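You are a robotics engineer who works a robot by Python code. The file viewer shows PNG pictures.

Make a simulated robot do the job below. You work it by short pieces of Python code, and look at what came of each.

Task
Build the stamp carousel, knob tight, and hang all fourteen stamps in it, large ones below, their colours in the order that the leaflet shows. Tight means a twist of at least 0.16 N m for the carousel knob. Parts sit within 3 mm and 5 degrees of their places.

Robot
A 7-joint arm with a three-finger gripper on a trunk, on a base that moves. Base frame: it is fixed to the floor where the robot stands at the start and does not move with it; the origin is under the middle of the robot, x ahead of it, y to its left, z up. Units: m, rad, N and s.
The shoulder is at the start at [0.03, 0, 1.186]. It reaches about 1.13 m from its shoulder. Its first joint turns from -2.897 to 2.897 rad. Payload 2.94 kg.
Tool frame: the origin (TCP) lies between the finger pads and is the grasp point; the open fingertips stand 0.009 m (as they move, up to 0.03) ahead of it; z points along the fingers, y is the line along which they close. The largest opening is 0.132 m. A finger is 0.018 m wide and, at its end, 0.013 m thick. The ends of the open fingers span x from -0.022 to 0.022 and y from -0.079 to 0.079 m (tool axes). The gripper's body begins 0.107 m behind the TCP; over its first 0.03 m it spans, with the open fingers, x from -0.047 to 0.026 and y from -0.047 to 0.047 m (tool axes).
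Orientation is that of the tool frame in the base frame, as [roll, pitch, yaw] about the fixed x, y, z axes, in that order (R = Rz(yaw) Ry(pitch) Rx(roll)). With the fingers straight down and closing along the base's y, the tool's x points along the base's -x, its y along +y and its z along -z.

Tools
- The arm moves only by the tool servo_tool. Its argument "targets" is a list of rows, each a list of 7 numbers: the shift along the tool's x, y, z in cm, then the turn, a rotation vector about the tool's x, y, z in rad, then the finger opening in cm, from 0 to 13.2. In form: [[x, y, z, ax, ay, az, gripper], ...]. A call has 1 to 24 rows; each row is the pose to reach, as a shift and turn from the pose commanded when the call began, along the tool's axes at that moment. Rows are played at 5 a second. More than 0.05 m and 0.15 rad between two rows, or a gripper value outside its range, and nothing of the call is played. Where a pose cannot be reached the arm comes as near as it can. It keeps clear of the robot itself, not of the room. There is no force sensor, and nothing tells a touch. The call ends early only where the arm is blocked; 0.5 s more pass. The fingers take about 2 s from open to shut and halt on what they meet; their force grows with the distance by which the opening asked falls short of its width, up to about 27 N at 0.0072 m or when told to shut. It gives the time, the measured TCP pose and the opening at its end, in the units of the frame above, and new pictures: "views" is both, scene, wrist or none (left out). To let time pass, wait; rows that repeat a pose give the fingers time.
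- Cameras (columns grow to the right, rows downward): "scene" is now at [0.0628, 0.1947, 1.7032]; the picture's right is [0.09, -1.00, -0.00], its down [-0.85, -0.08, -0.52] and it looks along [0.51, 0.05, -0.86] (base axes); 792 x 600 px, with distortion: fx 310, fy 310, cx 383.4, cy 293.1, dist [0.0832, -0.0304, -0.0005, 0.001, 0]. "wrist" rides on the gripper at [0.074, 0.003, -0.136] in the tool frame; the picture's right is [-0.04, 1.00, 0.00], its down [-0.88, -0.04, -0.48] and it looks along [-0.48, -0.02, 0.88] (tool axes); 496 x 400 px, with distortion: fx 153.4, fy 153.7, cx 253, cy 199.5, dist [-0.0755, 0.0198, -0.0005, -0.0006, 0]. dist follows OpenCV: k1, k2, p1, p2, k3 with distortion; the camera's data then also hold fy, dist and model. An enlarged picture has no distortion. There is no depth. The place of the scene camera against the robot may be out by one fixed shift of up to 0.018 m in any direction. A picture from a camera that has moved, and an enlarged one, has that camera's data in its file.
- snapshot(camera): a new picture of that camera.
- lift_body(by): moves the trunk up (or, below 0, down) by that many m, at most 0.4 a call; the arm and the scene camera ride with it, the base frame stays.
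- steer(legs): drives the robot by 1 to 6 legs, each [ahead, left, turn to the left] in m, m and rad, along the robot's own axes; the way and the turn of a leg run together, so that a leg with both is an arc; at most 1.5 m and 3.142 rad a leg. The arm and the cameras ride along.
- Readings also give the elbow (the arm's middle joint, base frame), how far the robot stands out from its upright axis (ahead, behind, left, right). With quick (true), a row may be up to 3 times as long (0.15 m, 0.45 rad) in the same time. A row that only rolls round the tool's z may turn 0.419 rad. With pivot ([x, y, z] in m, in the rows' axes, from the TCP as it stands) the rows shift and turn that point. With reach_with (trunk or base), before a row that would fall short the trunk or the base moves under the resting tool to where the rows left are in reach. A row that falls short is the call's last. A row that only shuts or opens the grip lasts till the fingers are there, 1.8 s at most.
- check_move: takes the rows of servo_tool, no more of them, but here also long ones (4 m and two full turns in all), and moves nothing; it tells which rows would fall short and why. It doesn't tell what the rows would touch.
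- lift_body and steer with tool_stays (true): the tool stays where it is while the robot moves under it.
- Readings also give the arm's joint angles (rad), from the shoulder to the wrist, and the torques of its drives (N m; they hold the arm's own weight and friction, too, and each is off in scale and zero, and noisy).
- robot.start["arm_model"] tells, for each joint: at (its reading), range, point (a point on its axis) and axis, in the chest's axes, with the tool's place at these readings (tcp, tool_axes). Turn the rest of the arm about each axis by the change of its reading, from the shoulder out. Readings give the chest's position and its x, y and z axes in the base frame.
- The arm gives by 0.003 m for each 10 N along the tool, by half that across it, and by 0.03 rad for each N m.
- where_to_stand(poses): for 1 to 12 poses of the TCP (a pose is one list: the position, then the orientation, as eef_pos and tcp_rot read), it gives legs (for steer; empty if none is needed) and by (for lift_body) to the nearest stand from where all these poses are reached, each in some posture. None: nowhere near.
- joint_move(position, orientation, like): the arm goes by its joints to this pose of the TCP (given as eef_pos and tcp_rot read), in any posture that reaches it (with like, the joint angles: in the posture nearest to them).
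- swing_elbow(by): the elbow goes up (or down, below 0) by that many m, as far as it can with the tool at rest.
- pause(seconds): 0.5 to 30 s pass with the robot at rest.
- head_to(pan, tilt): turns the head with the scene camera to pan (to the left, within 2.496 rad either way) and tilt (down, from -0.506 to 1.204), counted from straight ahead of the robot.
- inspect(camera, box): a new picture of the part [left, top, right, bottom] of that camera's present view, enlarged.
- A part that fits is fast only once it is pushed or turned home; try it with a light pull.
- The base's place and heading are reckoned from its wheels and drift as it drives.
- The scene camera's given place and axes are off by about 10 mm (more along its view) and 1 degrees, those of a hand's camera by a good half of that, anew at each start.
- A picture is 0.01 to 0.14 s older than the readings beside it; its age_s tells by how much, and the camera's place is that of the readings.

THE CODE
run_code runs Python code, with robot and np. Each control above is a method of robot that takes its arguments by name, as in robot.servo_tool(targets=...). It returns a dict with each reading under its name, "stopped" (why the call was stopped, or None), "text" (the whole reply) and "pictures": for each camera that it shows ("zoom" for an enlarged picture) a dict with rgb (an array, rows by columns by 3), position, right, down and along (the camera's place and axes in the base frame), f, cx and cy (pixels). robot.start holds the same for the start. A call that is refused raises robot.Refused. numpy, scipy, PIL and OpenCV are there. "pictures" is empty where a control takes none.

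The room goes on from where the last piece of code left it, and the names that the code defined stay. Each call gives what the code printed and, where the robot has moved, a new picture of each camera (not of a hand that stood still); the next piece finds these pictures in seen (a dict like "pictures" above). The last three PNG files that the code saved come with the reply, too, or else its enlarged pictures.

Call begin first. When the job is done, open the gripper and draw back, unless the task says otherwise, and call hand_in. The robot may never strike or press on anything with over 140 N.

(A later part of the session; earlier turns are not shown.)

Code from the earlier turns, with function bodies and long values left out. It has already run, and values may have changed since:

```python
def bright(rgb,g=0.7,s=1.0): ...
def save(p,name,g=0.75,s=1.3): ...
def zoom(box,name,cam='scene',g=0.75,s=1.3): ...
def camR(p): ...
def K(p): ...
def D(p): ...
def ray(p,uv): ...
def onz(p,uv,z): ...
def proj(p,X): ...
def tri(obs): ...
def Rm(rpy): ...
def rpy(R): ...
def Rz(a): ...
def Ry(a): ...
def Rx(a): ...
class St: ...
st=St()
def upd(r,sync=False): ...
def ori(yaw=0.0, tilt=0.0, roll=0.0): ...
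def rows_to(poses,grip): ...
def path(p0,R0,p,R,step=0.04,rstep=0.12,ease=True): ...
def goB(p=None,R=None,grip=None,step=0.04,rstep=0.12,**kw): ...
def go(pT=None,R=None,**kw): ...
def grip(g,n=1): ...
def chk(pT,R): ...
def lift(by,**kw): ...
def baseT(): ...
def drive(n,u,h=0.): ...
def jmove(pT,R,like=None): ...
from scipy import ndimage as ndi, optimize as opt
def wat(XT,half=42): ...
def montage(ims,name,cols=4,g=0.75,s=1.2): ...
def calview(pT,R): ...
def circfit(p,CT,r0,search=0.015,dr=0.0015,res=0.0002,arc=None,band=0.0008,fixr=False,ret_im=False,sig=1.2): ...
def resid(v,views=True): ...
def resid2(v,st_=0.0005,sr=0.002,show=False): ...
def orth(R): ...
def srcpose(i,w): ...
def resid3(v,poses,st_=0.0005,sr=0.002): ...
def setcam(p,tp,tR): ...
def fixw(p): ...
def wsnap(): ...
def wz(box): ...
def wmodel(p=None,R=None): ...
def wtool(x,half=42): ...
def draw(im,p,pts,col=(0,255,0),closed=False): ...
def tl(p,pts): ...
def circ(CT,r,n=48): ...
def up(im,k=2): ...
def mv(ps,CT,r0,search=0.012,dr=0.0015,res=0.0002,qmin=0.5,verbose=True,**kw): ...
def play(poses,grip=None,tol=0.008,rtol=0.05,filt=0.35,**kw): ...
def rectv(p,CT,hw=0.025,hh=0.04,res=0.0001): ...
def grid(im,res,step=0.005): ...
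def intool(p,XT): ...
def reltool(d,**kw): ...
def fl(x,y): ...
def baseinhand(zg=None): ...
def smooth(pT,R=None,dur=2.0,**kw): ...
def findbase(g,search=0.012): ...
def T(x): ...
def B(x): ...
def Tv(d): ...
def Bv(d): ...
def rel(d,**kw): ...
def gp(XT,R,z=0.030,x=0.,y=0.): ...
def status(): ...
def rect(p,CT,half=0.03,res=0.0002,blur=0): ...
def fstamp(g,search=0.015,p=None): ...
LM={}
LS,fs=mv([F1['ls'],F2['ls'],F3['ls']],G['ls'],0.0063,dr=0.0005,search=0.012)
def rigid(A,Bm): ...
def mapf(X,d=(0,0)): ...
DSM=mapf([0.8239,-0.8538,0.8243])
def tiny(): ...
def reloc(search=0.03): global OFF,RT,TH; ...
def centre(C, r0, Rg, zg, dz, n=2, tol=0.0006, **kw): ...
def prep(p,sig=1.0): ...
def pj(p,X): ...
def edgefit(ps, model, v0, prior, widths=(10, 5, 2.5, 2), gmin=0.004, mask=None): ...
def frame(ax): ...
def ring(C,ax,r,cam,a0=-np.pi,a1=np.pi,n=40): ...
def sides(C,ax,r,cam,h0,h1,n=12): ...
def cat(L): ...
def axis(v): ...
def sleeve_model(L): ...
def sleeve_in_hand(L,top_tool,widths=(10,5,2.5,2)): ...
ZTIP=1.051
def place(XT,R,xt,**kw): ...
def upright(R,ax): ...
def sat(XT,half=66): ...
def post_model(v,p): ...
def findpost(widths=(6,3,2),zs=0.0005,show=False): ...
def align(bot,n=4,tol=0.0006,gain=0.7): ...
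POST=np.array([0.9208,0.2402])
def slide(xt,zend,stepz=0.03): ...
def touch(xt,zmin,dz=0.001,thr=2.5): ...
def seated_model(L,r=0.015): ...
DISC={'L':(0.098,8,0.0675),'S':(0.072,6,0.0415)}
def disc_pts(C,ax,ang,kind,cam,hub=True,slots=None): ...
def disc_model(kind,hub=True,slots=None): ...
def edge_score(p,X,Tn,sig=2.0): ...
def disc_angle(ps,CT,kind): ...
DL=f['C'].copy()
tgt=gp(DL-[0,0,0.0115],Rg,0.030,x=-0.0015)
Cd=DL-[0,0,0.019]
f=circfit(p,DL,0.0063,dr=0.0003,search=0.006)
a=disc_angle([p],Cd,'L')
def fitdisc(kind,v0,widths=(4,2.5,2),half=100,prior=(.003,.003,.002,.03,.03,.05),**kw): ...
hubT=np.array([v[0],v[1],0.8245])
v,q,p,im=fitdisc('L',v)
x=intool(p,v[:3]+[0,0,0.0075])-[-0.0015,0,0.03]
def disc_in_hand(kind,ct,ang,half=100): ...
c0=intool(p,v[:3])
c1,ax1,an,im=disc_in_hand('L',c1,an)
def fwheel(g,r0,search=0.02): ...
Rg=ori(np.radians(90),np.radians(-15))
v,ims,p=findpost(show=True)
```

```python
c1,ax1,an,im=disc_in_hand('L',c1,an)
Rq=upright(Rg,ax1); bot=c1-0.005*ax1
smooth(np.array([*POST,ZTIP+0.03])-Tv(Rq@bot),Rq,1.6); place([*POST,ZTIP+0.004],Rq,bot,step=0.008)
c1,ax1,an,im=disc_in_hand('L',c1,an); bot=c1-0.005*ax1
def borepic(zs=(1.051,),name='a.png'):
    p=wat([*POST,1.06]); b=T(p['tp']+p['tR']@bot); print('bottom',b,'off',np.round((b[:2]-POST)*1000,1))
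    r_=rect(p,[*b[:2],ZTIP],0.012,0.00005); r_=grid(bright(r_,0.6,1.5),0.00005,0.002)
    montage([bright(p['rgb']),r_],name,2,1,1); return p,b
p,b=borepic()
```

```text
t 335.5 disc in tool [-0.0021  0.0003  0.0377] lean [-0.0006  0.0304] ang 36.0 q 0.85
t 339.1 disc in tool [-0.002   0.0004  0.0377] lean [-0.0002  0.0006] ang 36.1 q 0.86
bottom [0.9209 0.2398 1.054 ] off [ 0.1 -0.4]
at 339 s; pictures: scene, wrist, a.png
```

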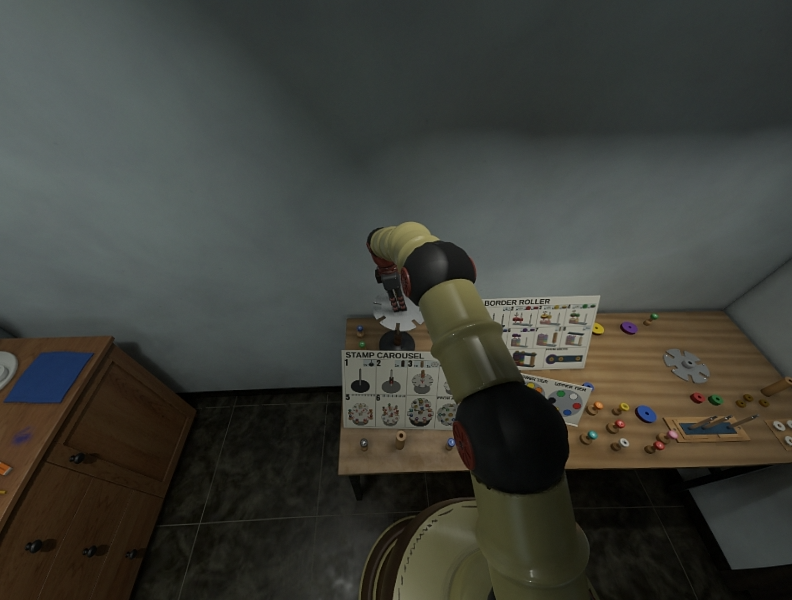

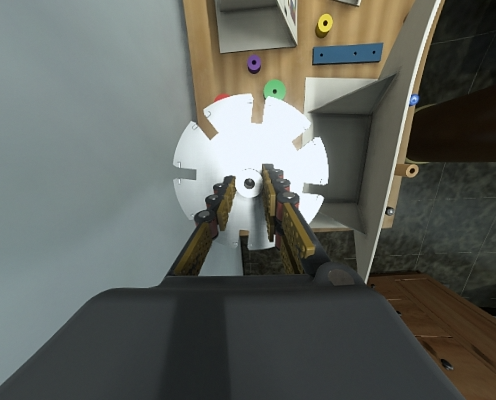

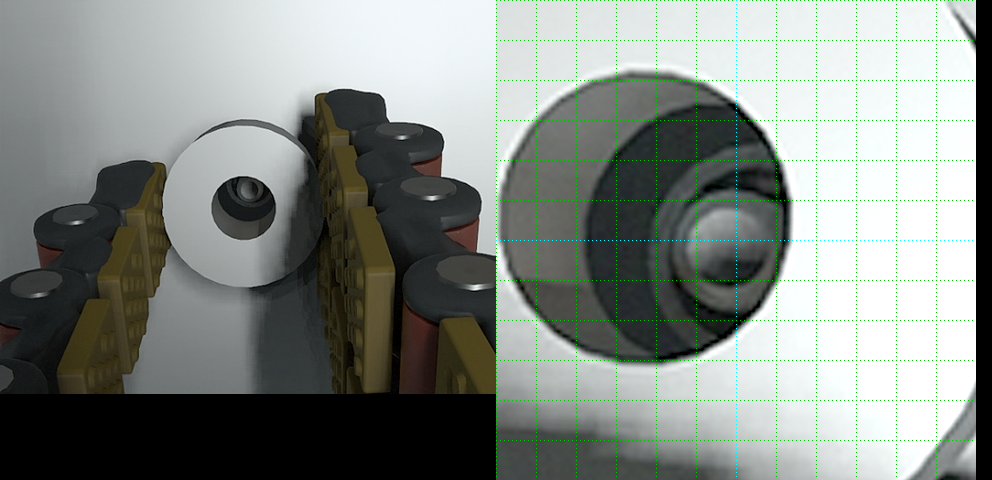

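```python
rel([-0.0002,0.0003,-0.011],step=0.004); print(st.tau); p,b=borepic(name='a.png')
rel([0,0,-0.007],step=0.002,filt=0); print(st.tau,Tv(st.err))
rel([0,0,-0.007],step=0.002,filt=0); print(st.tau,Tv(st.err)); p,b=borepic(name='b.png')
c1,ax1,an,im=disc_in_hand('L',c1,an)
```

```text
[ -1.57 -50.32 -18.49 -18.3   -0.46   0.37   0.02]
bottom [0.9203 0.2401 1.0437] off [-0.5 -0.1]
[ -1.48 -49.18 -18.9  -18.89  -0.42   0.44  -0.07] [-0.0011  0.0001  0.0011]
[ -1.41 -49.57 -18.83 -19.04  -0.49   0.31   0.05] [0.0009 0.0004 0.0013]
bottom [0.9206 0.2405 1.03  ] off [-0.2  0.3]
t 343.7 disc in tool [-0.002   0.0004  0.0378] lean [0.0017 0.0045] ang 36.0 q 0.83
at 344 s; pictures: scene, wrist, a.png, b.png
```

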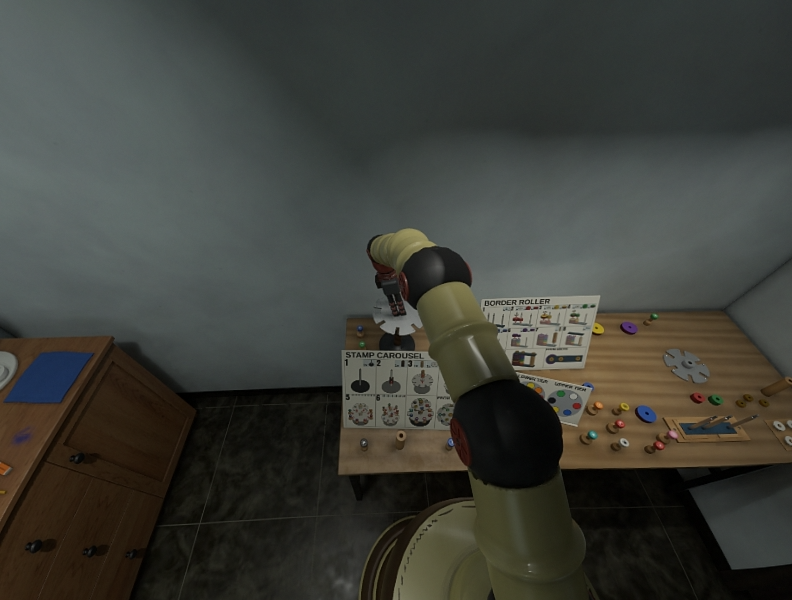

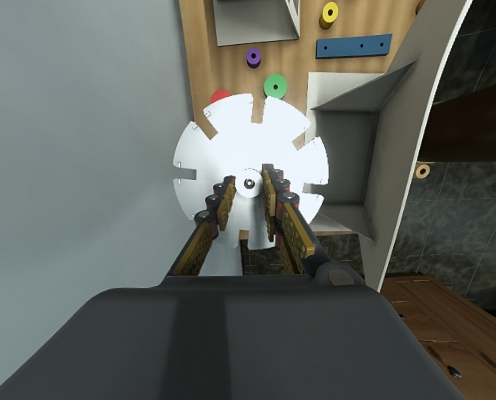

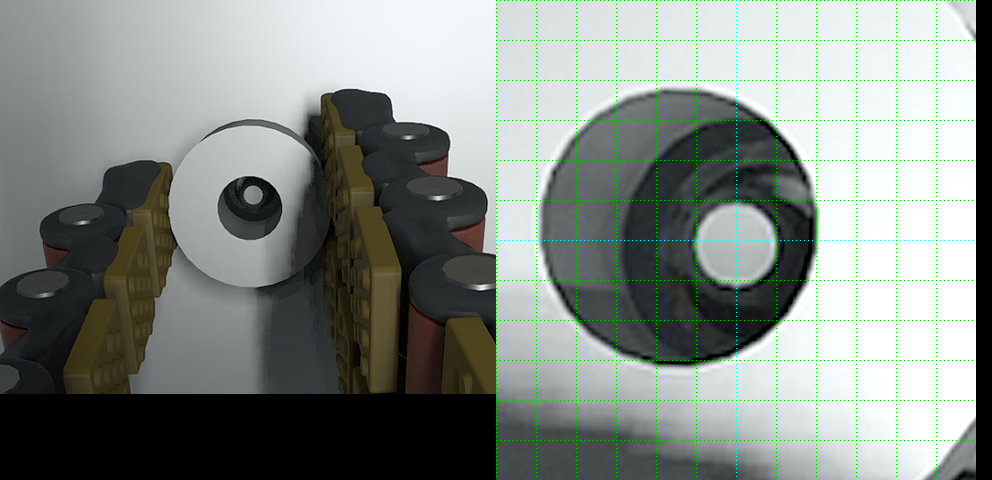

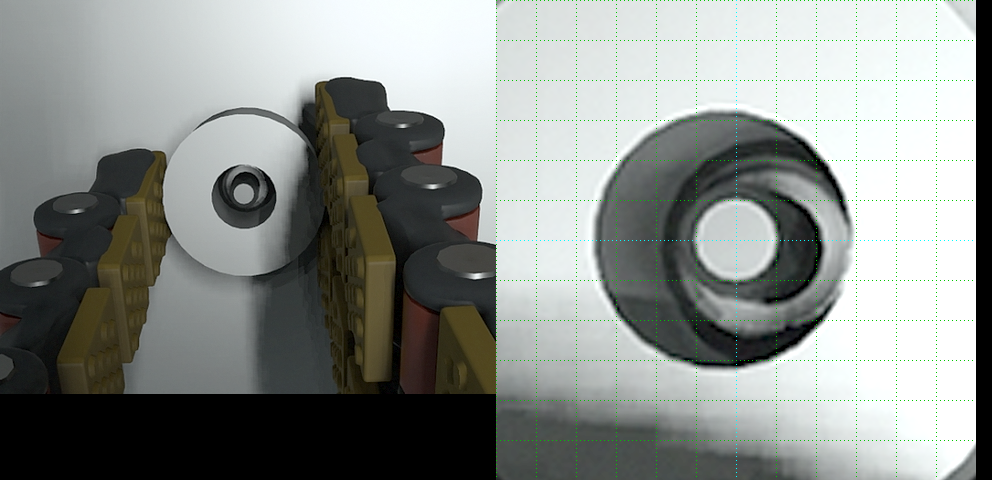

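```python
bot=c1-0.005*ax1; print('ax',ax1,'tip in tool at the end',bot+ax1*(ZTIP-0.892))
slide(bot,0.925); c1,ax1,an,im=disc_in_hand('L',c1,an); bot=c1-0.005*ax1; print(bot+ax1*(ZTIP-0.892)); tiny()
```

```text
ax [ 0.2236 -0.0025 -0.9747] tip in tool at the end [ 0.0325 -0.     -0.1123]
 z 0.9996 err [ 0.1 -0.1  0.4] tau [ -4.78 -50.09 -18.86 -18.49   0.    -0.05   0.03]
 z 0.9697 err [-0.6 -0.5 -0.4] tau [ -2.27 -51.24 -18.22 -16.98  -0.29   0.6    0.03]
 z 0.9396 err [-0.  -1.2  0.7] tau [ -4.62 -51.71 -19.22 -19.62  -0.2   -0.06   0.06]
 z 0.9250 err [-0.3  1.2  1.1] tau [ -5.14 -52.62 -18.95 -19.49   0.08  -0.76   0.03]
t 350.2 disc in tool [-0.0017  0.0005  0.0378] lean [0.0035 0.0169] ang 35.7 q 0.79
[ 0.0315 -0.0001 -0.1125]
at 350 s; pictures: scene, wrist, a.png
```

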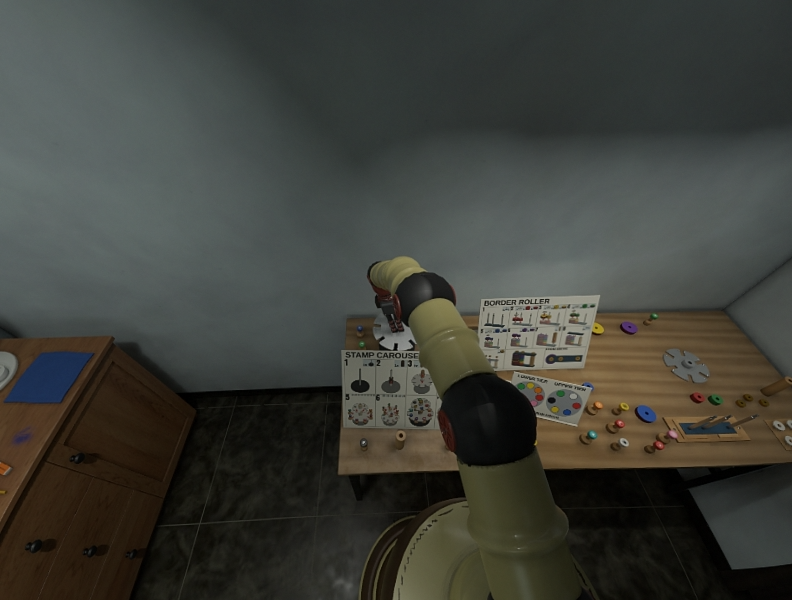

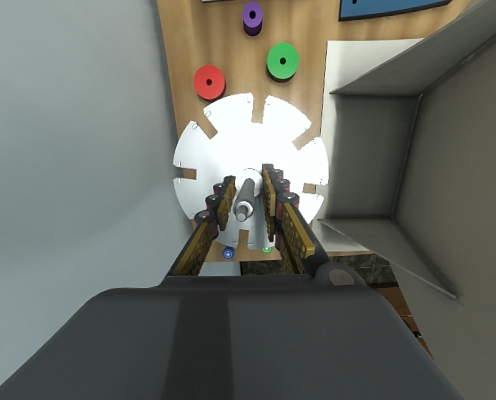

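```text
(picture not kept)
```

```python
rel([0,-0.0006,-0.027],step=0.005,filt=0); print(st.tau,Tv(st.err),T(st.p+st.R@bot))
print(touch(bot,0.889,0.0012,4.0))
grip(5.0); upd(st.r,True)
rel([0,0.002,0.05],step=0.015); rel([0,0,0.13],step=0.03)
v,q,p,im=fitdisc('L',[*POST,0.897,0,0,an],half=70); print(v,np.degrees(v[5]),q); montage([up(im)],'a.png',1,1,1); DLv=v
```

```text
[ -3.59 -51.86 -18.04 -17.01  -0.22   0.12   0.03] [ 0.0007  0.0016 -0.0014] [0.9213 0.2413 0.8969]
 cz 0.8971 mz 0.8965 dtau [ 1.02  0.56  0.57  0.96  0.13  0.28 -0.06]
 cz 0.8959 mz 0.8961 dtau [ 1.88 -0.1  -0.22 -0.8  -0.19  0.02  0.01]
 cz 0.8947 mz 0.8942 dtau [-0.95  1.28 -0.23 -0.13  0.07  0.22  0.01]
 cz 0.8935 mz 0.8938 dtau [ 0.16  1.64  0.54  0.29  0.35  0.38 -0.05]
 cz 0.8923 mz 0.8934 dtau [ 1.1   0.51  0.43  0.26 -0.11  0.09  0.01]
 cz 0.8911 mz 0.8934 dtau [-1.76  2.51  1.19  1.37  0.47 -0.17  0.04]
True
[ 0.9208  0.2403  0.8962 -0.0007  0.004   0.618 ] 35.40926055025719 0.7638888888888888
at 359 s; pictures: scene, wrist, a.png
```

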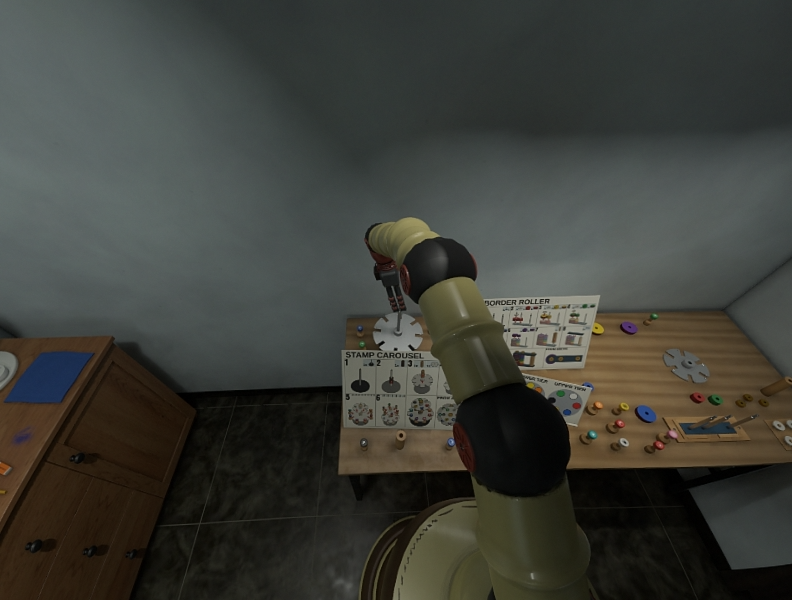

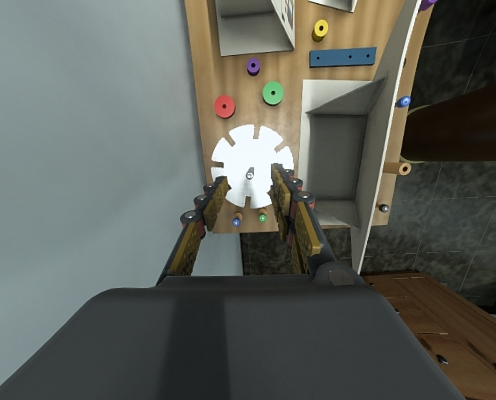

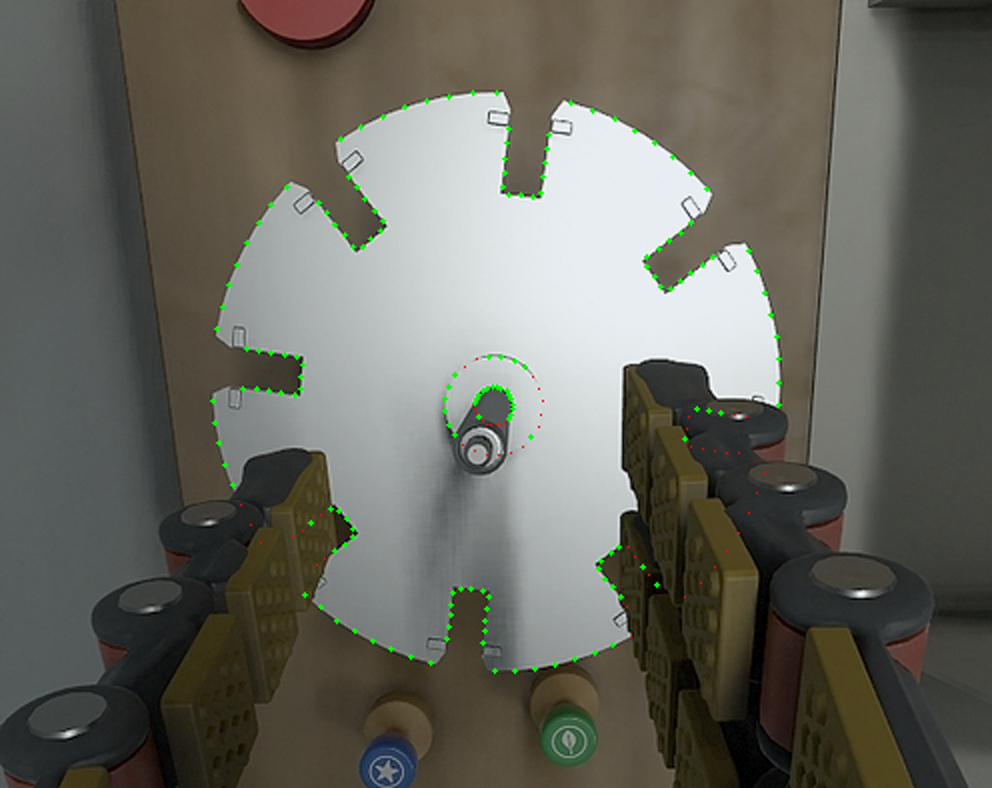

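```python
POST=np.array([0.9208,0.2402])
go([0.88,0.22,1.28],ori(np.radians(80),0)); lift(-0.09)
Rg=ori(np.radians(80),np.radians(28))
go([0.60,0.20,1.19],Rg); status()
Gp=np.array([LS[0],LS[1],0.8995])-[0,0,0.014]; tgt=gp(Gp,Rg,0.016)
go(tgt-0.06*Tv(Rg[:,2])+[0,0,0.02],Rg,grip=5.0); status()
f=circfit(wat(LS),[LS[0],LS[1],0.8995],0.015,dr=0.0003,search=0.012); print(f['C'],f['q']); LS=f['C']
tgt=gp(LS-[0,0,0.014],Rg,0.016); go(tgt,Rg,step=0.015)
C,p=centre(LS,0.015,Rg,0.016,0.014,n=2,tol=0.0012,dr=0.0003,search=0.005); status(); save(p,'a.png')
```

```text
tcpT [0.5995 0.2013 1.1892] err mm [-0.3  0.9 -0.5] rot [-0.0013  0.0002 -0.0018] w 0.0502 
 q [ 0.159 -0.236  0.757  1.913  0.696  0.819 -2.054] tau [ -1.57 -16.9  -13.07 -15.04   0.66   0.58   0.08] base [0.1535 0.131  0.0161] elbow [0.275  0.1201 1.716 ] chest z 1.3231
tcpT [0.5386 0.2132 0.9687] err mm [ 0.3 -0.1 -1.2] rot [-0.0013  0.0002 -0.0018] w 0.0502 
 q [ 0.143 -0.15   1.311  1.728  1.173  0.534 -2.63 ] tau [ -1.4  -18.43 -12.84  -7.93   0.36   0.91   0.04] base [0.1535 0.131  0.0161] elbow [0.3688 0.1071 1.5943] chest z 1.3232
[0.5446 0.249  0.8995] 1.0
 centre [0.5437 0.2499 0.8995] r 15.00 q 0.89 off mm [ 1.6  0.9 -0.2]
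 centre [0.5437 0.2495 0.8995] r 15.06 q 0.88 off mm [-0.7  0.7  0.8]
tcpT [0.5438 0.2414 0.8999] err mm [ 0.8 -0.6  0. ] rot [-0.0015 -0.0006 -0.0007] w 0.0502 
 q [ 0.061 -0.042  1.485  1.511  1.354  0.497 -2.749] tau [ -1.27 -19.68 -12.88  -7.03   0.16   1.09   0.06] base [0.1535 0.131  0.0161] elbow [0.4002 0.1252 1.537 ] chest z 1.3248
at 371 s; pictures: scene, wrist, a.png
```

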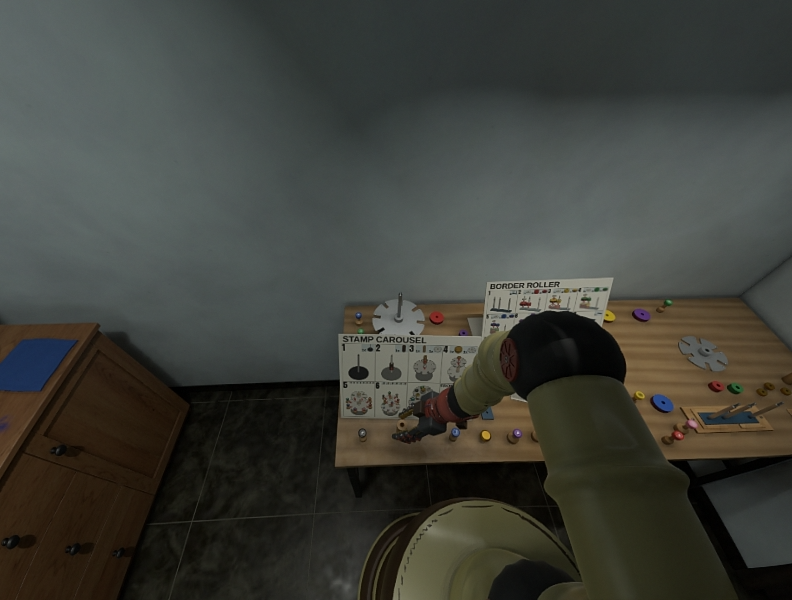

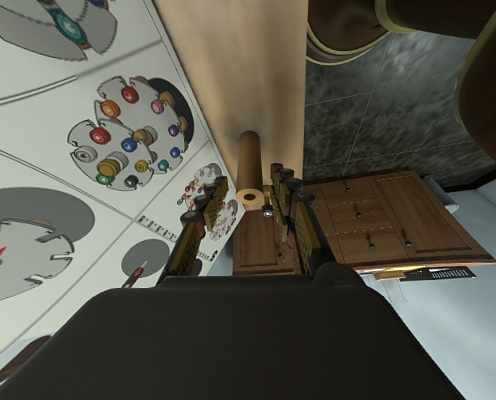

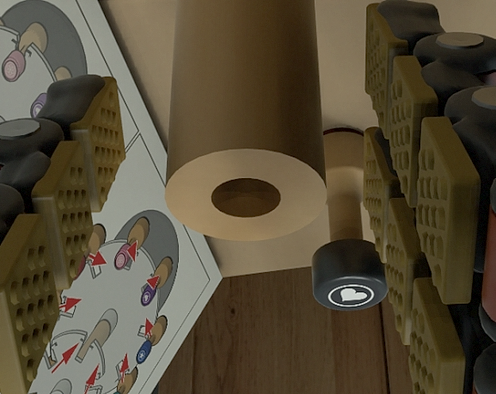

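```python
top=intool(p,C); grip(0.0); print(st.w)
rel([0,0,0.015],step=0.006)
t1,a1,im1=sleeve_in_hand(0.10,top)
go([0.55,0.22,1.24],Rg); go([0.90,0.19,1.24],Rg)
t2,a2,im2=sleeve_in_hand(0.10,t1,(5,2.5,2)); bot=t2-0.10*a2; Rq=upright(Rg,a2)
st.plow=0.925; st.phigh=1.1
def findpost(widths=(6,3,2),zs=0.0005,show=False):
    # post sides, stud, and the lower disc's outline
    ps=[wat([*POST,min(1.02,st.phigh-0.02)]),wat([*POST,0.90],75)]
    def m(v,p): return cat([post_model(v,p),disc_pts(B([v[0],v[1],v[3]]),np.array([0,0,1.]),v[4],'L',p['position'],False)])
    v,q,ims=edgefit(ps,m,[*POST,ZTIP,0.8967,DLv[5]],[.005,.005,zs,0.0005,0.03],widths=widths); st.pq=q
    if show: print('post',v,'q %.2f'%q)
    return v[:3],ims,ps[0]
v,ims,p=findpost(show=True)
place([v[0],v[1],ZTIP+0.03],Rq,bot); place([v[0],v[1],ZTIP+0.006],Rq,bot,step=0.01)
ims2=align(bot)
montage([im2]+ims+ims2[:1],'a.png',4,1,1)
```

```text
0.0295
sleeve top [-0.0074 -0.0002  0.0036] axis [-0.4673 -0.0044 -0.8841] lean [0.0065 0.0017] q 0.85
sleeve top [-0.0075 -0.0002  0.0036] axis [-0.4666 -0.0045 -0.8844] lean [ 0.0051 -0.0059] q 0.92
post [0.9201 0.241  1.0474 0.8971 0.6196] q 0.85
 z 1.0568 off [-0.5  0.5] post [0.9205 0.2398] q 0.85 tau [ -1.37 -43.25 -18.08 -18.41   0.98   0.23   0.02]
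 z 1.0571 off [0.1 0.6] post [0.9203 0.2396] q 0.84 tau [ -1.44 -41.58 -17.76 -18.86   0.8    0.36   0.07]
at 382 s; pictures: scene, wrist, a.png
```

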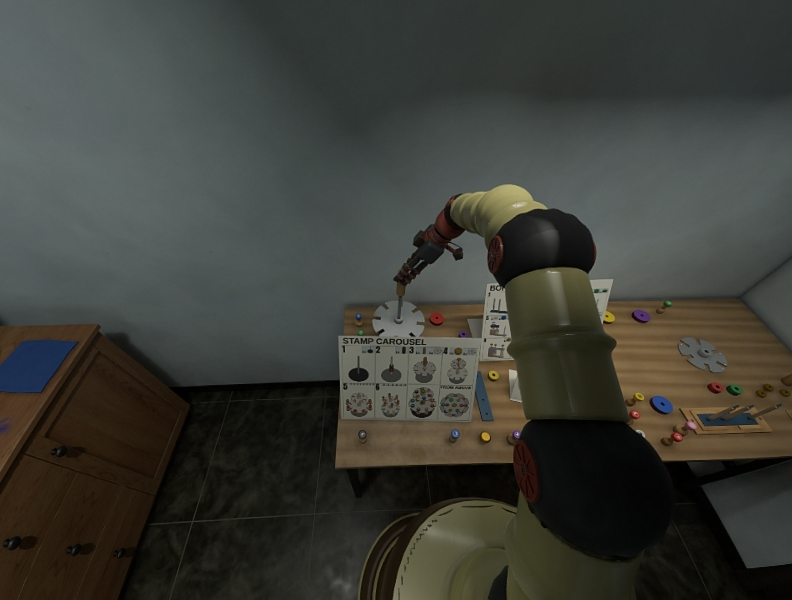

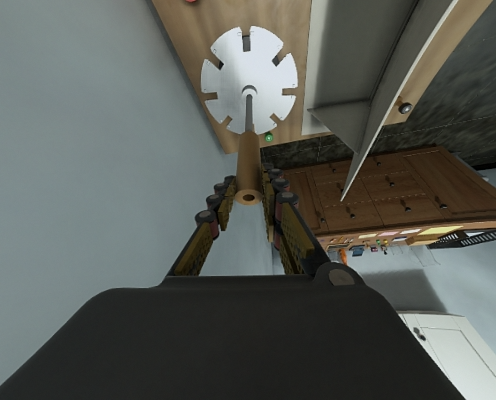

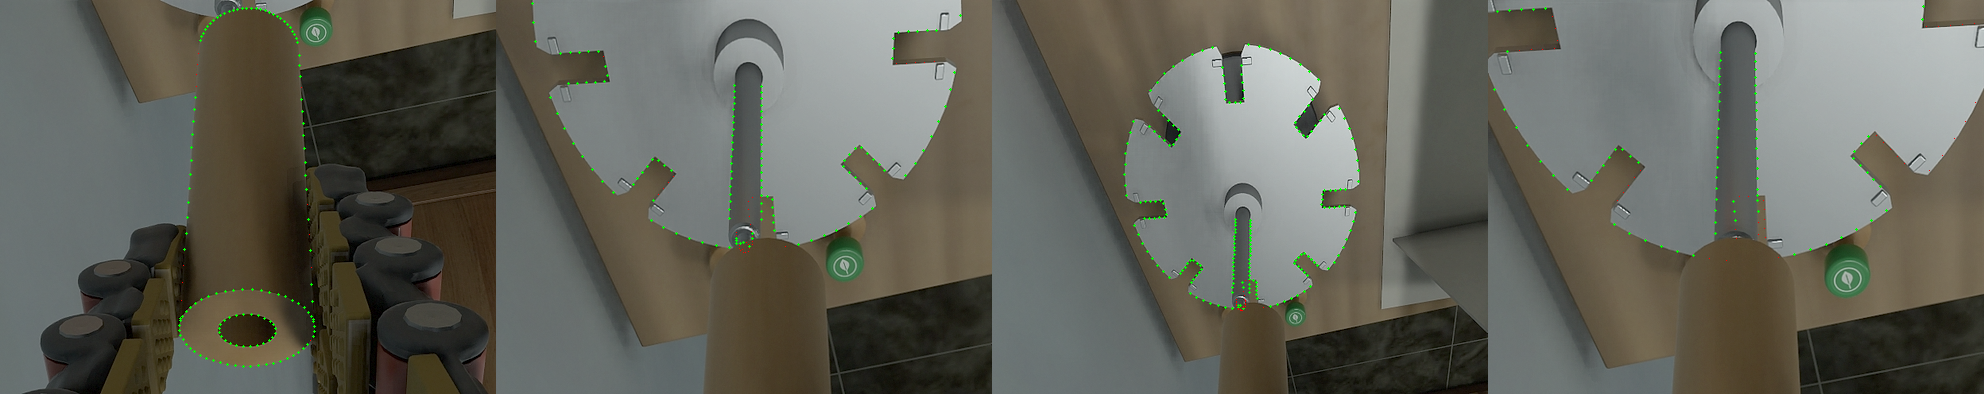

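```python
rel([0,-0.0003,-0.013],step=0.004); align(bot,2,tol=0.0008)
t0=st.tau.copy()
rel([0,0,-0.007],step=0.002,filt=0); print(st.tau-t0,Tv(st.err))
rel([0,0,-0.007],step=0.002,filt=0); print(st.tau-t0,Tv(st.err))
t3,a3,im2=sleeve_in_hand(0.10,t2,(5,2.5,2))
assert np.linalg.norm(t3-t2)<0.001 and (st.tau-t0)[1:4].sum()<5
POST=np.array([0.9206,0.2400])
slide(bot,0.921)
print(touch(bot,0.912,0.0012,4.0))
grip(5.0); upd(st.r,True); reltool([0,0,-0.06],step=0.015)
p=wat([*POST,0.97],60)
def m(v,p):
    C=B(v[:3]); ax=np.array([0,0,1.]); c=p['position']
    return cat([ring(C,ax,0.015,c,-2.4,2.4,n=50),sides(C,ax,0.015,c,-0.098,-0.002,20),ring(C-0.1*ax,ax,0.015,c,-1.3,1.3,30),disc_pts(B([v[0],v[1],v[3]]),ax,v[4],'L',c,False)])
v,q,ims=edgefit([p,wat([*POST,0.90],85)],m,[*POST,1.016,0.8967,DLv[5]],[.003,.003,.003,.001,.03],(6,3,2)); print(v,q); montage(ims,'a.png',2,1,1)
```

```text
z 1.0439 off [-0.2  0. ] post [0.9205 0.2411] q 0.85 tau [ -1.14 -43.14 -17.96 -18.42   0.96   0.16   0.  ]
[-0.16  0.72  0.11  0.   -0.13  0.19  0.07] [ 0.0014 -0.0004  0.0006]
[ 0.55  1.22 -0.19 -0.12 -0.05  0.15  0.02] [ 0.0002 -0.0011  0.0024]
sleeve top [-0.0074 -0.0002  0.0036] axis [-0.4648 -0.0039 -0.8854] lean [-0.0016 -0.0063] q 0.88
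 z 1.0000 err [ 0.9 -0.1  1.1] tau [  0.44 -41.87 -17.75 -18.11   0.68   0.    -0.08]
 z 0.9703 err [ 1.  -0.9  0.3] tau [ -1.19 -43.09 -17.82 -18.18   0.7   -0.15   0.03]
 z 0.9404 err [-0.3 -0.6  0.6] tau [  1.46 -43.71 -16.96 -16.12   0.34  -0.04  -0.03]
 z 0.9210 err [ 0.5  0.7 -1.4] tau [ -0.93 -44.44 -17.42 -16.37   0.58   0.35  -0.01]
 cz 0.9194 mz 0.9193 dtau [-0.04  1.2   0.46  1.12 -0.01  0.24  0.04]
 cz 0.9182 mz 0.9196 dtau [-0.31  0.62 -0.02 -0.54  0.19 -0.02  0.02]
 cz 0.9170 mz 0.9166 dtau [ 0.04  0.67 -0.28 -1.19  0.24 -0.01  0.06]
 cz 0.9158 mz 0.9166 dtau [-0.32 -0.28 -0.14 -0.28  0.26 -0.14  0.03]
 cz 0.9146 mz 0.9157 dtau [ 2.17  0.91  0.56  0.54 -0.35 -0.09  0.05]
 cz 0.9134 mz 0.9153 dtau [ 0.4   3.06  0.83  0.68 -0.25 -0.46  0.03]
True
[0.9204 0.2404 1.0155 0.8964 0.6183] 0.8054474708171206
at 398 s; pictures: scene, wrist, a.png
```

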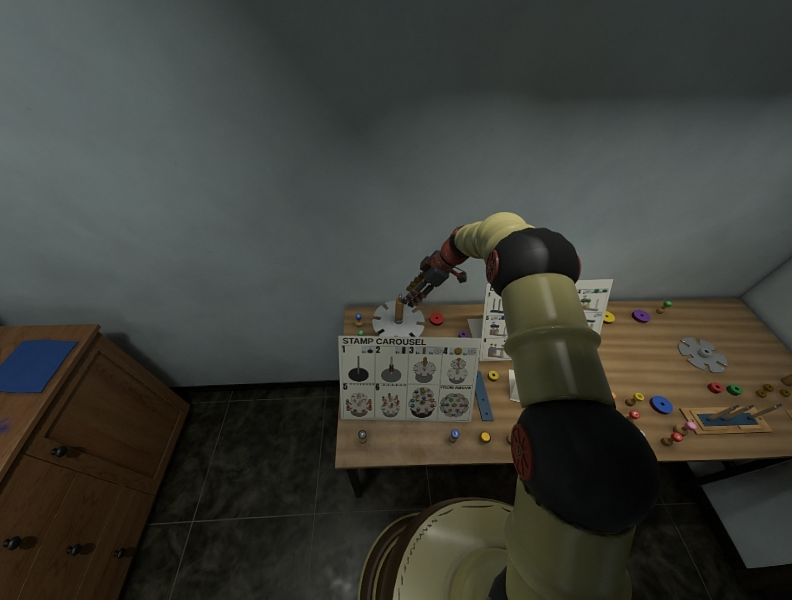

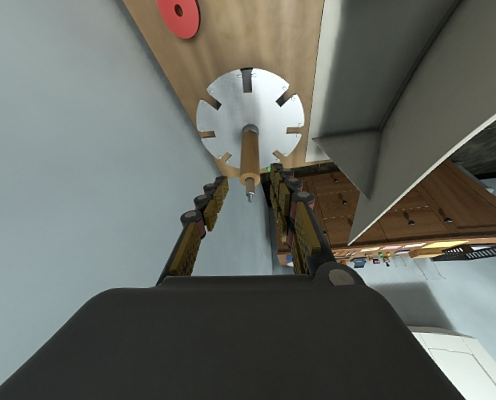

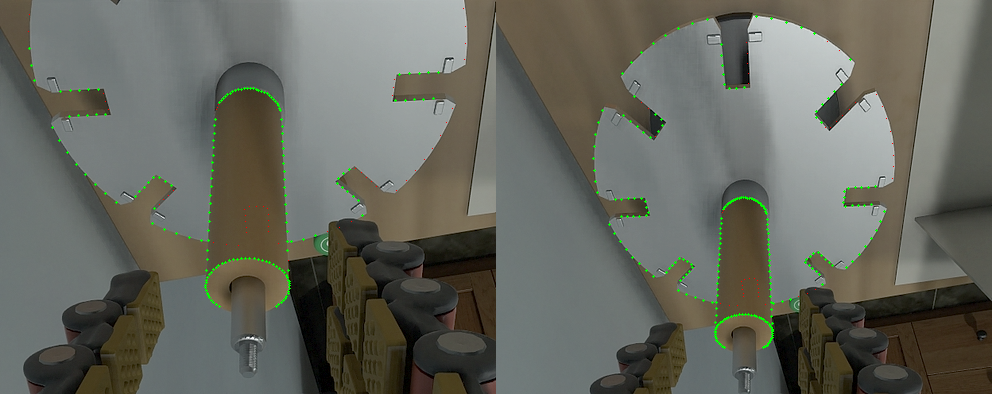

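```python
ps=wat([*POST,1.04]); im_st=grid(bright(rectv(ps,[*POST,1.04],0.015,0.02,0.00005)),0.00005,0.002)
go([0.89,0.16,1.22],Rg); go([0.75,0.10,1.24],ori(0,0),grip=13.2)
drive(0.16,-0.66,0)
go([0.80,-0.72,1.10],ori(0,0)); reloc(); status()
Rg=ori(np.radians(90),np.radians(-10))
tgt=gp(DSM-[0,0,0.0125],Rg,0.030,x=-0.001)
go(tgt+[0,0,0.12],Rg,grip=5.0); go(tgt+[0,0,0.04],Rg,step=0.03)
p=wat(DSM,80); Cd=DSM-[0,0,0.019]; f=circfit(p,DSM,0.0063,dr=0.0003,search=0.008); Cd[:2]=f['C'][:2]
a=disc_angle([p],Cd,'S'); v,q,p,im=fitdisc('S',[*Cd,0,0,a],half=80); print(v,np.degrees(v[5]),q)
montage([im_st,im],'a.png',2,1,1)
```

```text
reloc n=6 dth -0.0023 shift [0.0019 0.011 ] res [0.2 0.7 0.  0.1 0.3 0.2]
tcpT [ 0.802  -0.731   1.1015] err mm [1.1 0.  0.5] rot [ 0.0022  0.004  -0.001 ] w 0.1315 
 q [ 0.129  0.377  0.597  1.368  0.007  0.796 -0.145] tau [ -2.28 -36.02 -15.97 -15.52   0.03   0.03   0.04] base [ 0.1568 -0.6473 -0.0076] elbow [ 0.4725 -0.6862  1.6321] chest z 1.3308
[ 0.8298 -0.8666  0.8044  0.0006  0.0008  0.7095] 40.650981942947034 0.8390804597701149
at 415 s; pictures: scene, wrist, a.png
```

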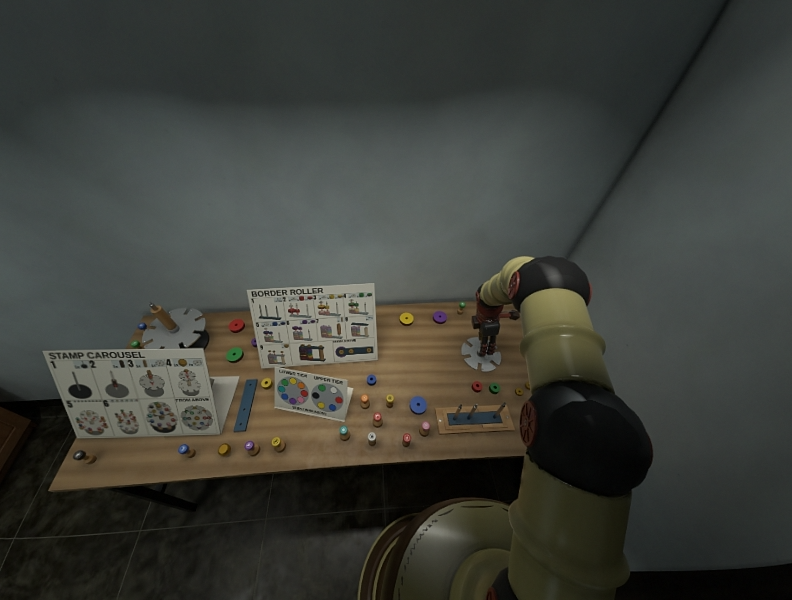

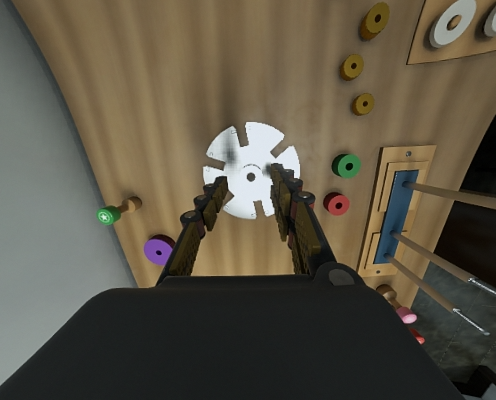

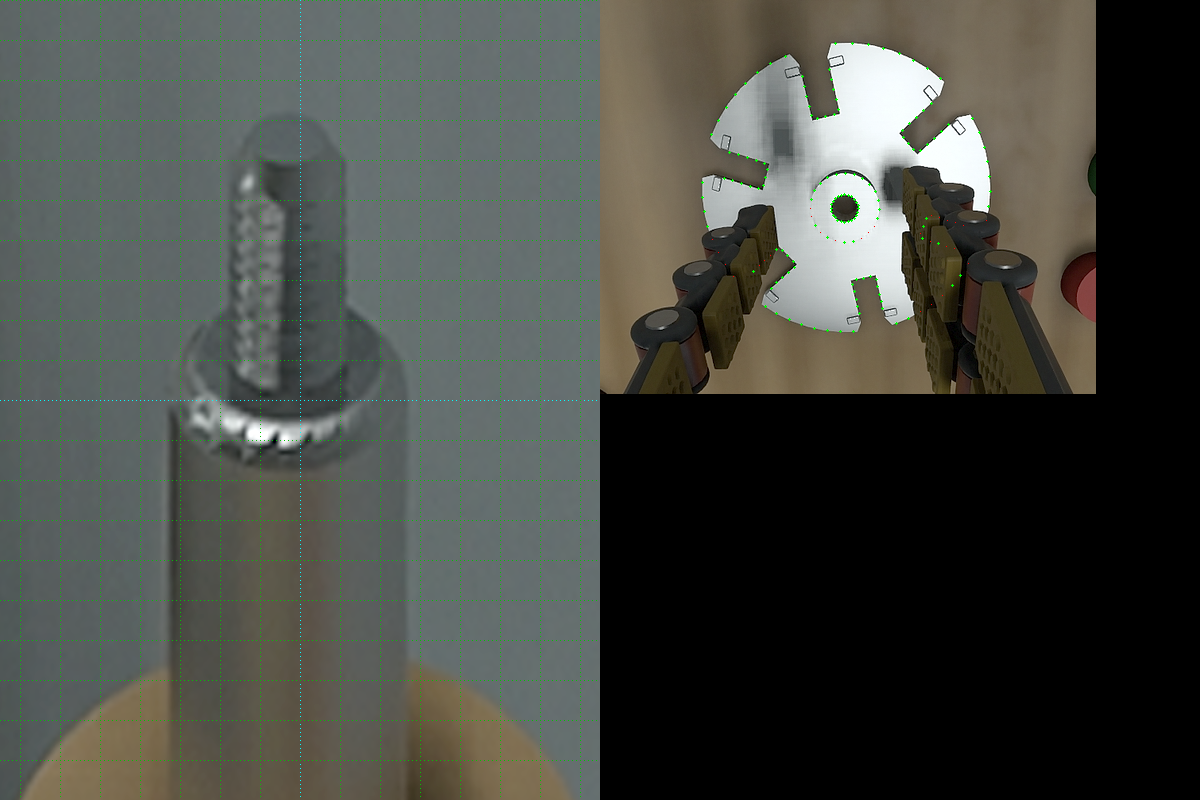

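```python
v[2]=0.805
go(gp(v[:3]+[0,0,0.010],Rg,0.030,x=-0.001),Rg,step=0.01)
v,q,p,im=fitdisc('S',v,half=80); x=intool(p,v[:3]+[0,0,0.006])-[-0.001,0,0.03]; print(v,q,x)
reltool(x); v,q,p,im=fitdisc('S',v,half=80); x=intool(p,v[:3]+[0,0,0.006])-[-0.001,0,0.03]; print(v,q,x)
c0=intool(p,v[:3]); grip(0.0); print(st.w)
rel([0,0,0.02],step=0.007); c1,ax1,an,im=disc_in_hand('S',c0,v[5],80)
smooth([0.78,-0.70,1.24],Rg,2.8)
drive(0.16,0.13,0)
smooth([0.90,0.38,1.17],ori(np.radians(90),np.radians(-10)),2.4); status()
del LM['base']; reloc(); Rg=ori(np.radians(90),np.radians(-10))
c1,ax1,an,im=disc_in_hand('S',c1,an,80)
ZTIP=1.0518
p=wat([*POST,1.04]); f=circfit(p,[*POST,1.0155],0.015,dr=0.0002,search=0.005); print(f['C'],f['q'])
Rq=upright(Rg,ax1); bot=c1-0.005*ax1
smooth(np.array([*POST,ZTIP+0.03])-Tv(Rq@bot),Rq,1.6); place([*POST,ZTIP+0.003],Rq,bot,step=0.008)
c1,ax1,an,im=disc_in_hand('S',c1,an,80); bot=c1-0.005*ax1
p,b=borepic()
```

```text
[ 0.8295 -0.866   0.8052 -0.      0.0011  0.7038] 0.8160919540229885 [-0.0013 -0.0022  0.0056]
[ 0.8291 -0.8663  0.8048  0.0011  0.0015  0.7094] 0.8448275862068966 [0.0007 0.0005 0.0004]
0.0297
t 420.1 disc in tool [-0.0016 -0.0002  0.0359] lean [-0.0014  0.0026] ang 38.2 q 0.85
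tcpT [0.9013 0.3797 1.1711] err mm [ 0.9 -0.2  0.7] rot [-0.0009 -0.0008  0.0025] w 0.0297 
 q [-0.445  0.754  0.3    0.932 -0.171  1.225 -1.086] tau [ -1.02 -47.63 -18.41 -19.59  -0.28   0.27  -0.04] base [ 0.1632  0.1102 -0.0226] elbow [0.5336 0.2586 1.5703] chest z 1.3315
reloc n=2 dth 0.0000 shift [-0.0015 -0.0087] res [0.1 0.1]
t 431.6 disc in tool [-0.0016 -0.0002  0.0358] lean [-0.0035  0.003 ] ang 38.6 q 0.75
[0.9208 0.2404 1.0155] 0.8666666666666667
t 435.2 disc in tool [-0.0016 -0.0003  0.0358] lean [-0.0018  0.0007] ang 38.6 q 0.76
bottom [0.9197 0.2396 1.0551] off [-0.9 -0.4]
at 435 s; pictures: scene, wrist, a.png
```

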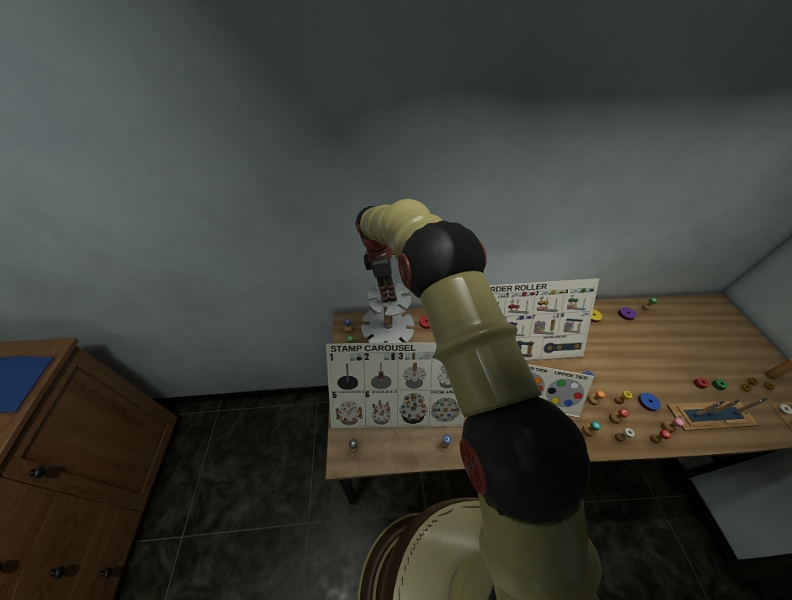

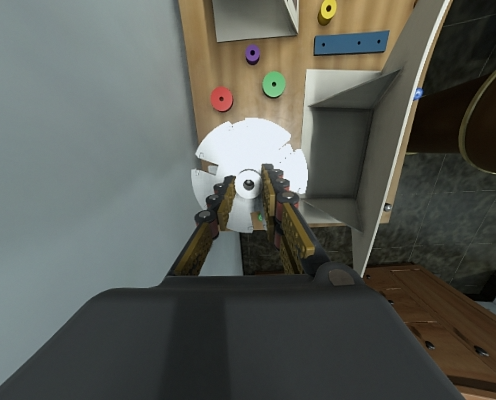

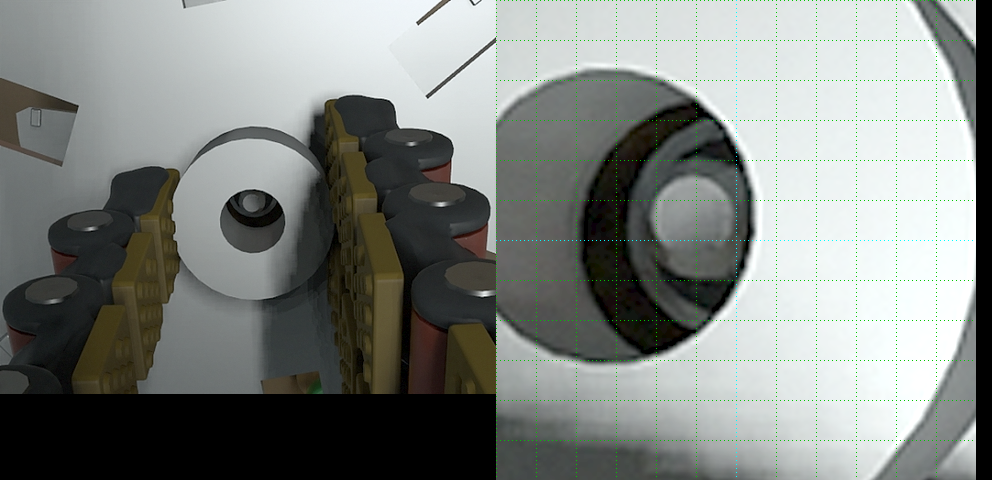

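```python
rel([0.0012,0.002,0]); rel([0,0,-0.009],step=0.004); print(st.tau); p,b=borepic(name='a.png')
f=circfit(p,[*b[:2],ZTIP],0.002,dr=0.0001,search=0.003,res=0.00005,band=0.0003); print(f['C']-b,f['q'])
```

```text
[ -1.86 -46.84 -18.12 -18.53  -0.41   0.19   0.05]
bottom [0.9219 0.2416 1.0449] off [1.3 1.6]
[-0.0011 -0.0007  0.0069] 0.6833333333333333
at 437 s; pictures: scene, wrist, a.png
```

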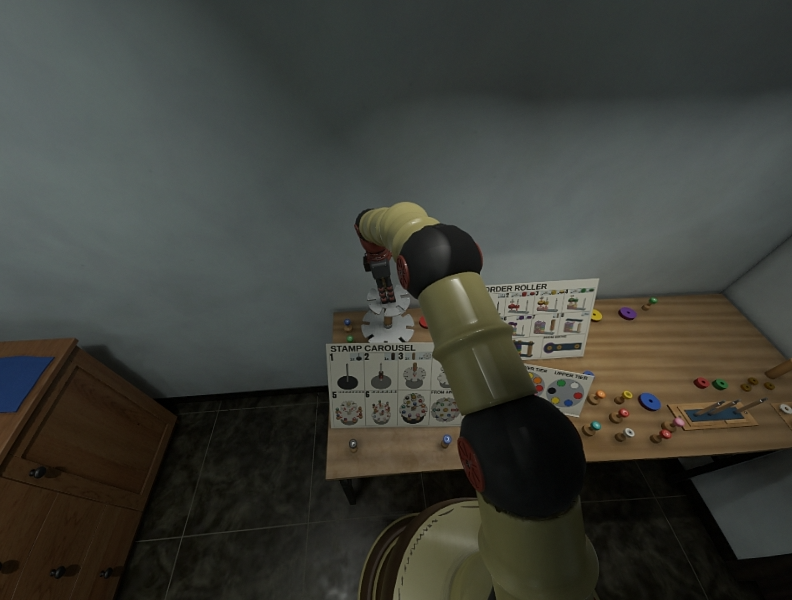

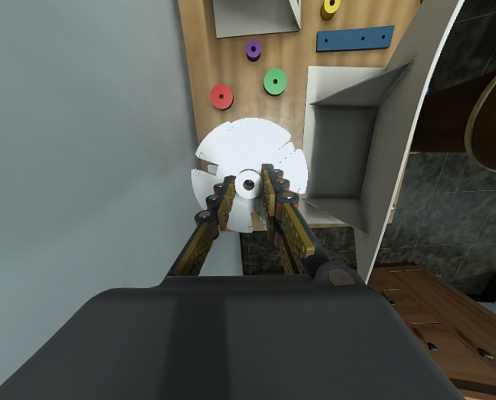

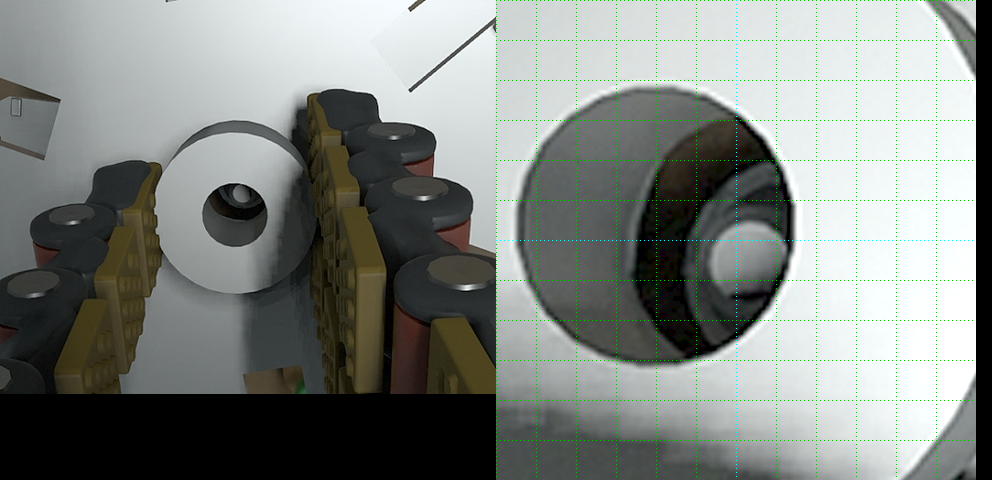

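```python
def studoff():
    p=wat([*POST,1.06]); b=T(p['tp']+p['tR']@bot); f=circfit(p,[*b[:2],ZTIP],0.002,dr=0.0001,search=0.003,res=0.00005,band=0.0003); d=(f['C']-b)[:2]; print('z %.4f stud off'%b[2],np.round(d*1000,1),'q %.2f'%f['q'],f['C'][:2]); return d
rel([-0.0006,-0.0004,0]); d=studoff(); t0=st.tau.copy()
if np.linalg.norm(d)>0.0009: rel([0.5*d[0],0.5*d[1],0]); d=studoff()
rel([0,0,-0.006],step=0.002,filt=0); print(st.tau-t0,Tv(st.err))
rel([0,0,-0.006],step=0.002,filt=0); print(st.tau-t0,Tv(st.err)); studoff()
c2,ax2,an,im=disc_in_hand('S',c1,an,80)
assert np.linalg.norm(c2-c1)<0.001 and (st.tau-t0)[1:4].sum()<5
rel([0,0,1.0195-T(st.cp+st.cR@bot)[2]],step=0.004,filt=0)
print(touch(bot,1.0115,0.0012,4.0))
grip(5.0); upd(st.r,True); rel([0,0,0.06],step=0.015)
v,q,p,im=fitdisc('S',[*POST,1.0205,0,0,an],half=70); print(v,np.degrees(v[5]),q); montage([up(im)],'a.png',1,1,1); DSv=v
```

```text
z 1.0448 stud off [-0.5  0.1] q 1.00 [0.9206 0.241 ]
[ 0.18 -1.37  0.52  1.1  -0.01 -0.12 -0.07] [-0.0005  0.0009 -0.0009]
[ 0.38 -1.3   0.21 -0.08 -0.04 -0.18 -0.03] [-0.0002 -0.0001 -0.0002]
z 1.0333 stud off [-0.4  0.1] q 1.00 [0.9206 0.2417]
t 440.4 disc in tool [-0.0016 -0.0003  0.0358] lean [-0.0005  0.0006] ang 38.6 q 0.76
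 cz 1.0183 mz 1.0198 dtau [ 0.09 -0.27 -0.22  0.   -0.09  0.1   0.01]
 cz 1.0171 mz 1.0197 dtau [ 0.22  0.57  0.11 -0.04 -0.07 -0.03  0.03]
 cz 1.0159 mz 1.0180 dtau [-0.59 -0.5   0.14  0.98  0.03  0.57 -0.03]
 cz 1.0147 mz 1.0165 dtau [ 0.06  0.05 -0.04  0.73  0.04  0.55 -0.02]
 cz 1.0135 mz 1.0163 dtau [-0.05  1.29  0.44  1.06  0.11  0.41 -0.07]
 cz 1.0123 mz 1.0162 dtau [ 0.11  2.91  1.06  1.61  0.22  0.09 -0.08]
True
[ 0.9208  0.2408  1.0205 -0.0026  0.0004  0.6743] 38.63197498852438 0.7471264367816092
at 447 s; pictures: scene, wrist, a.png
```

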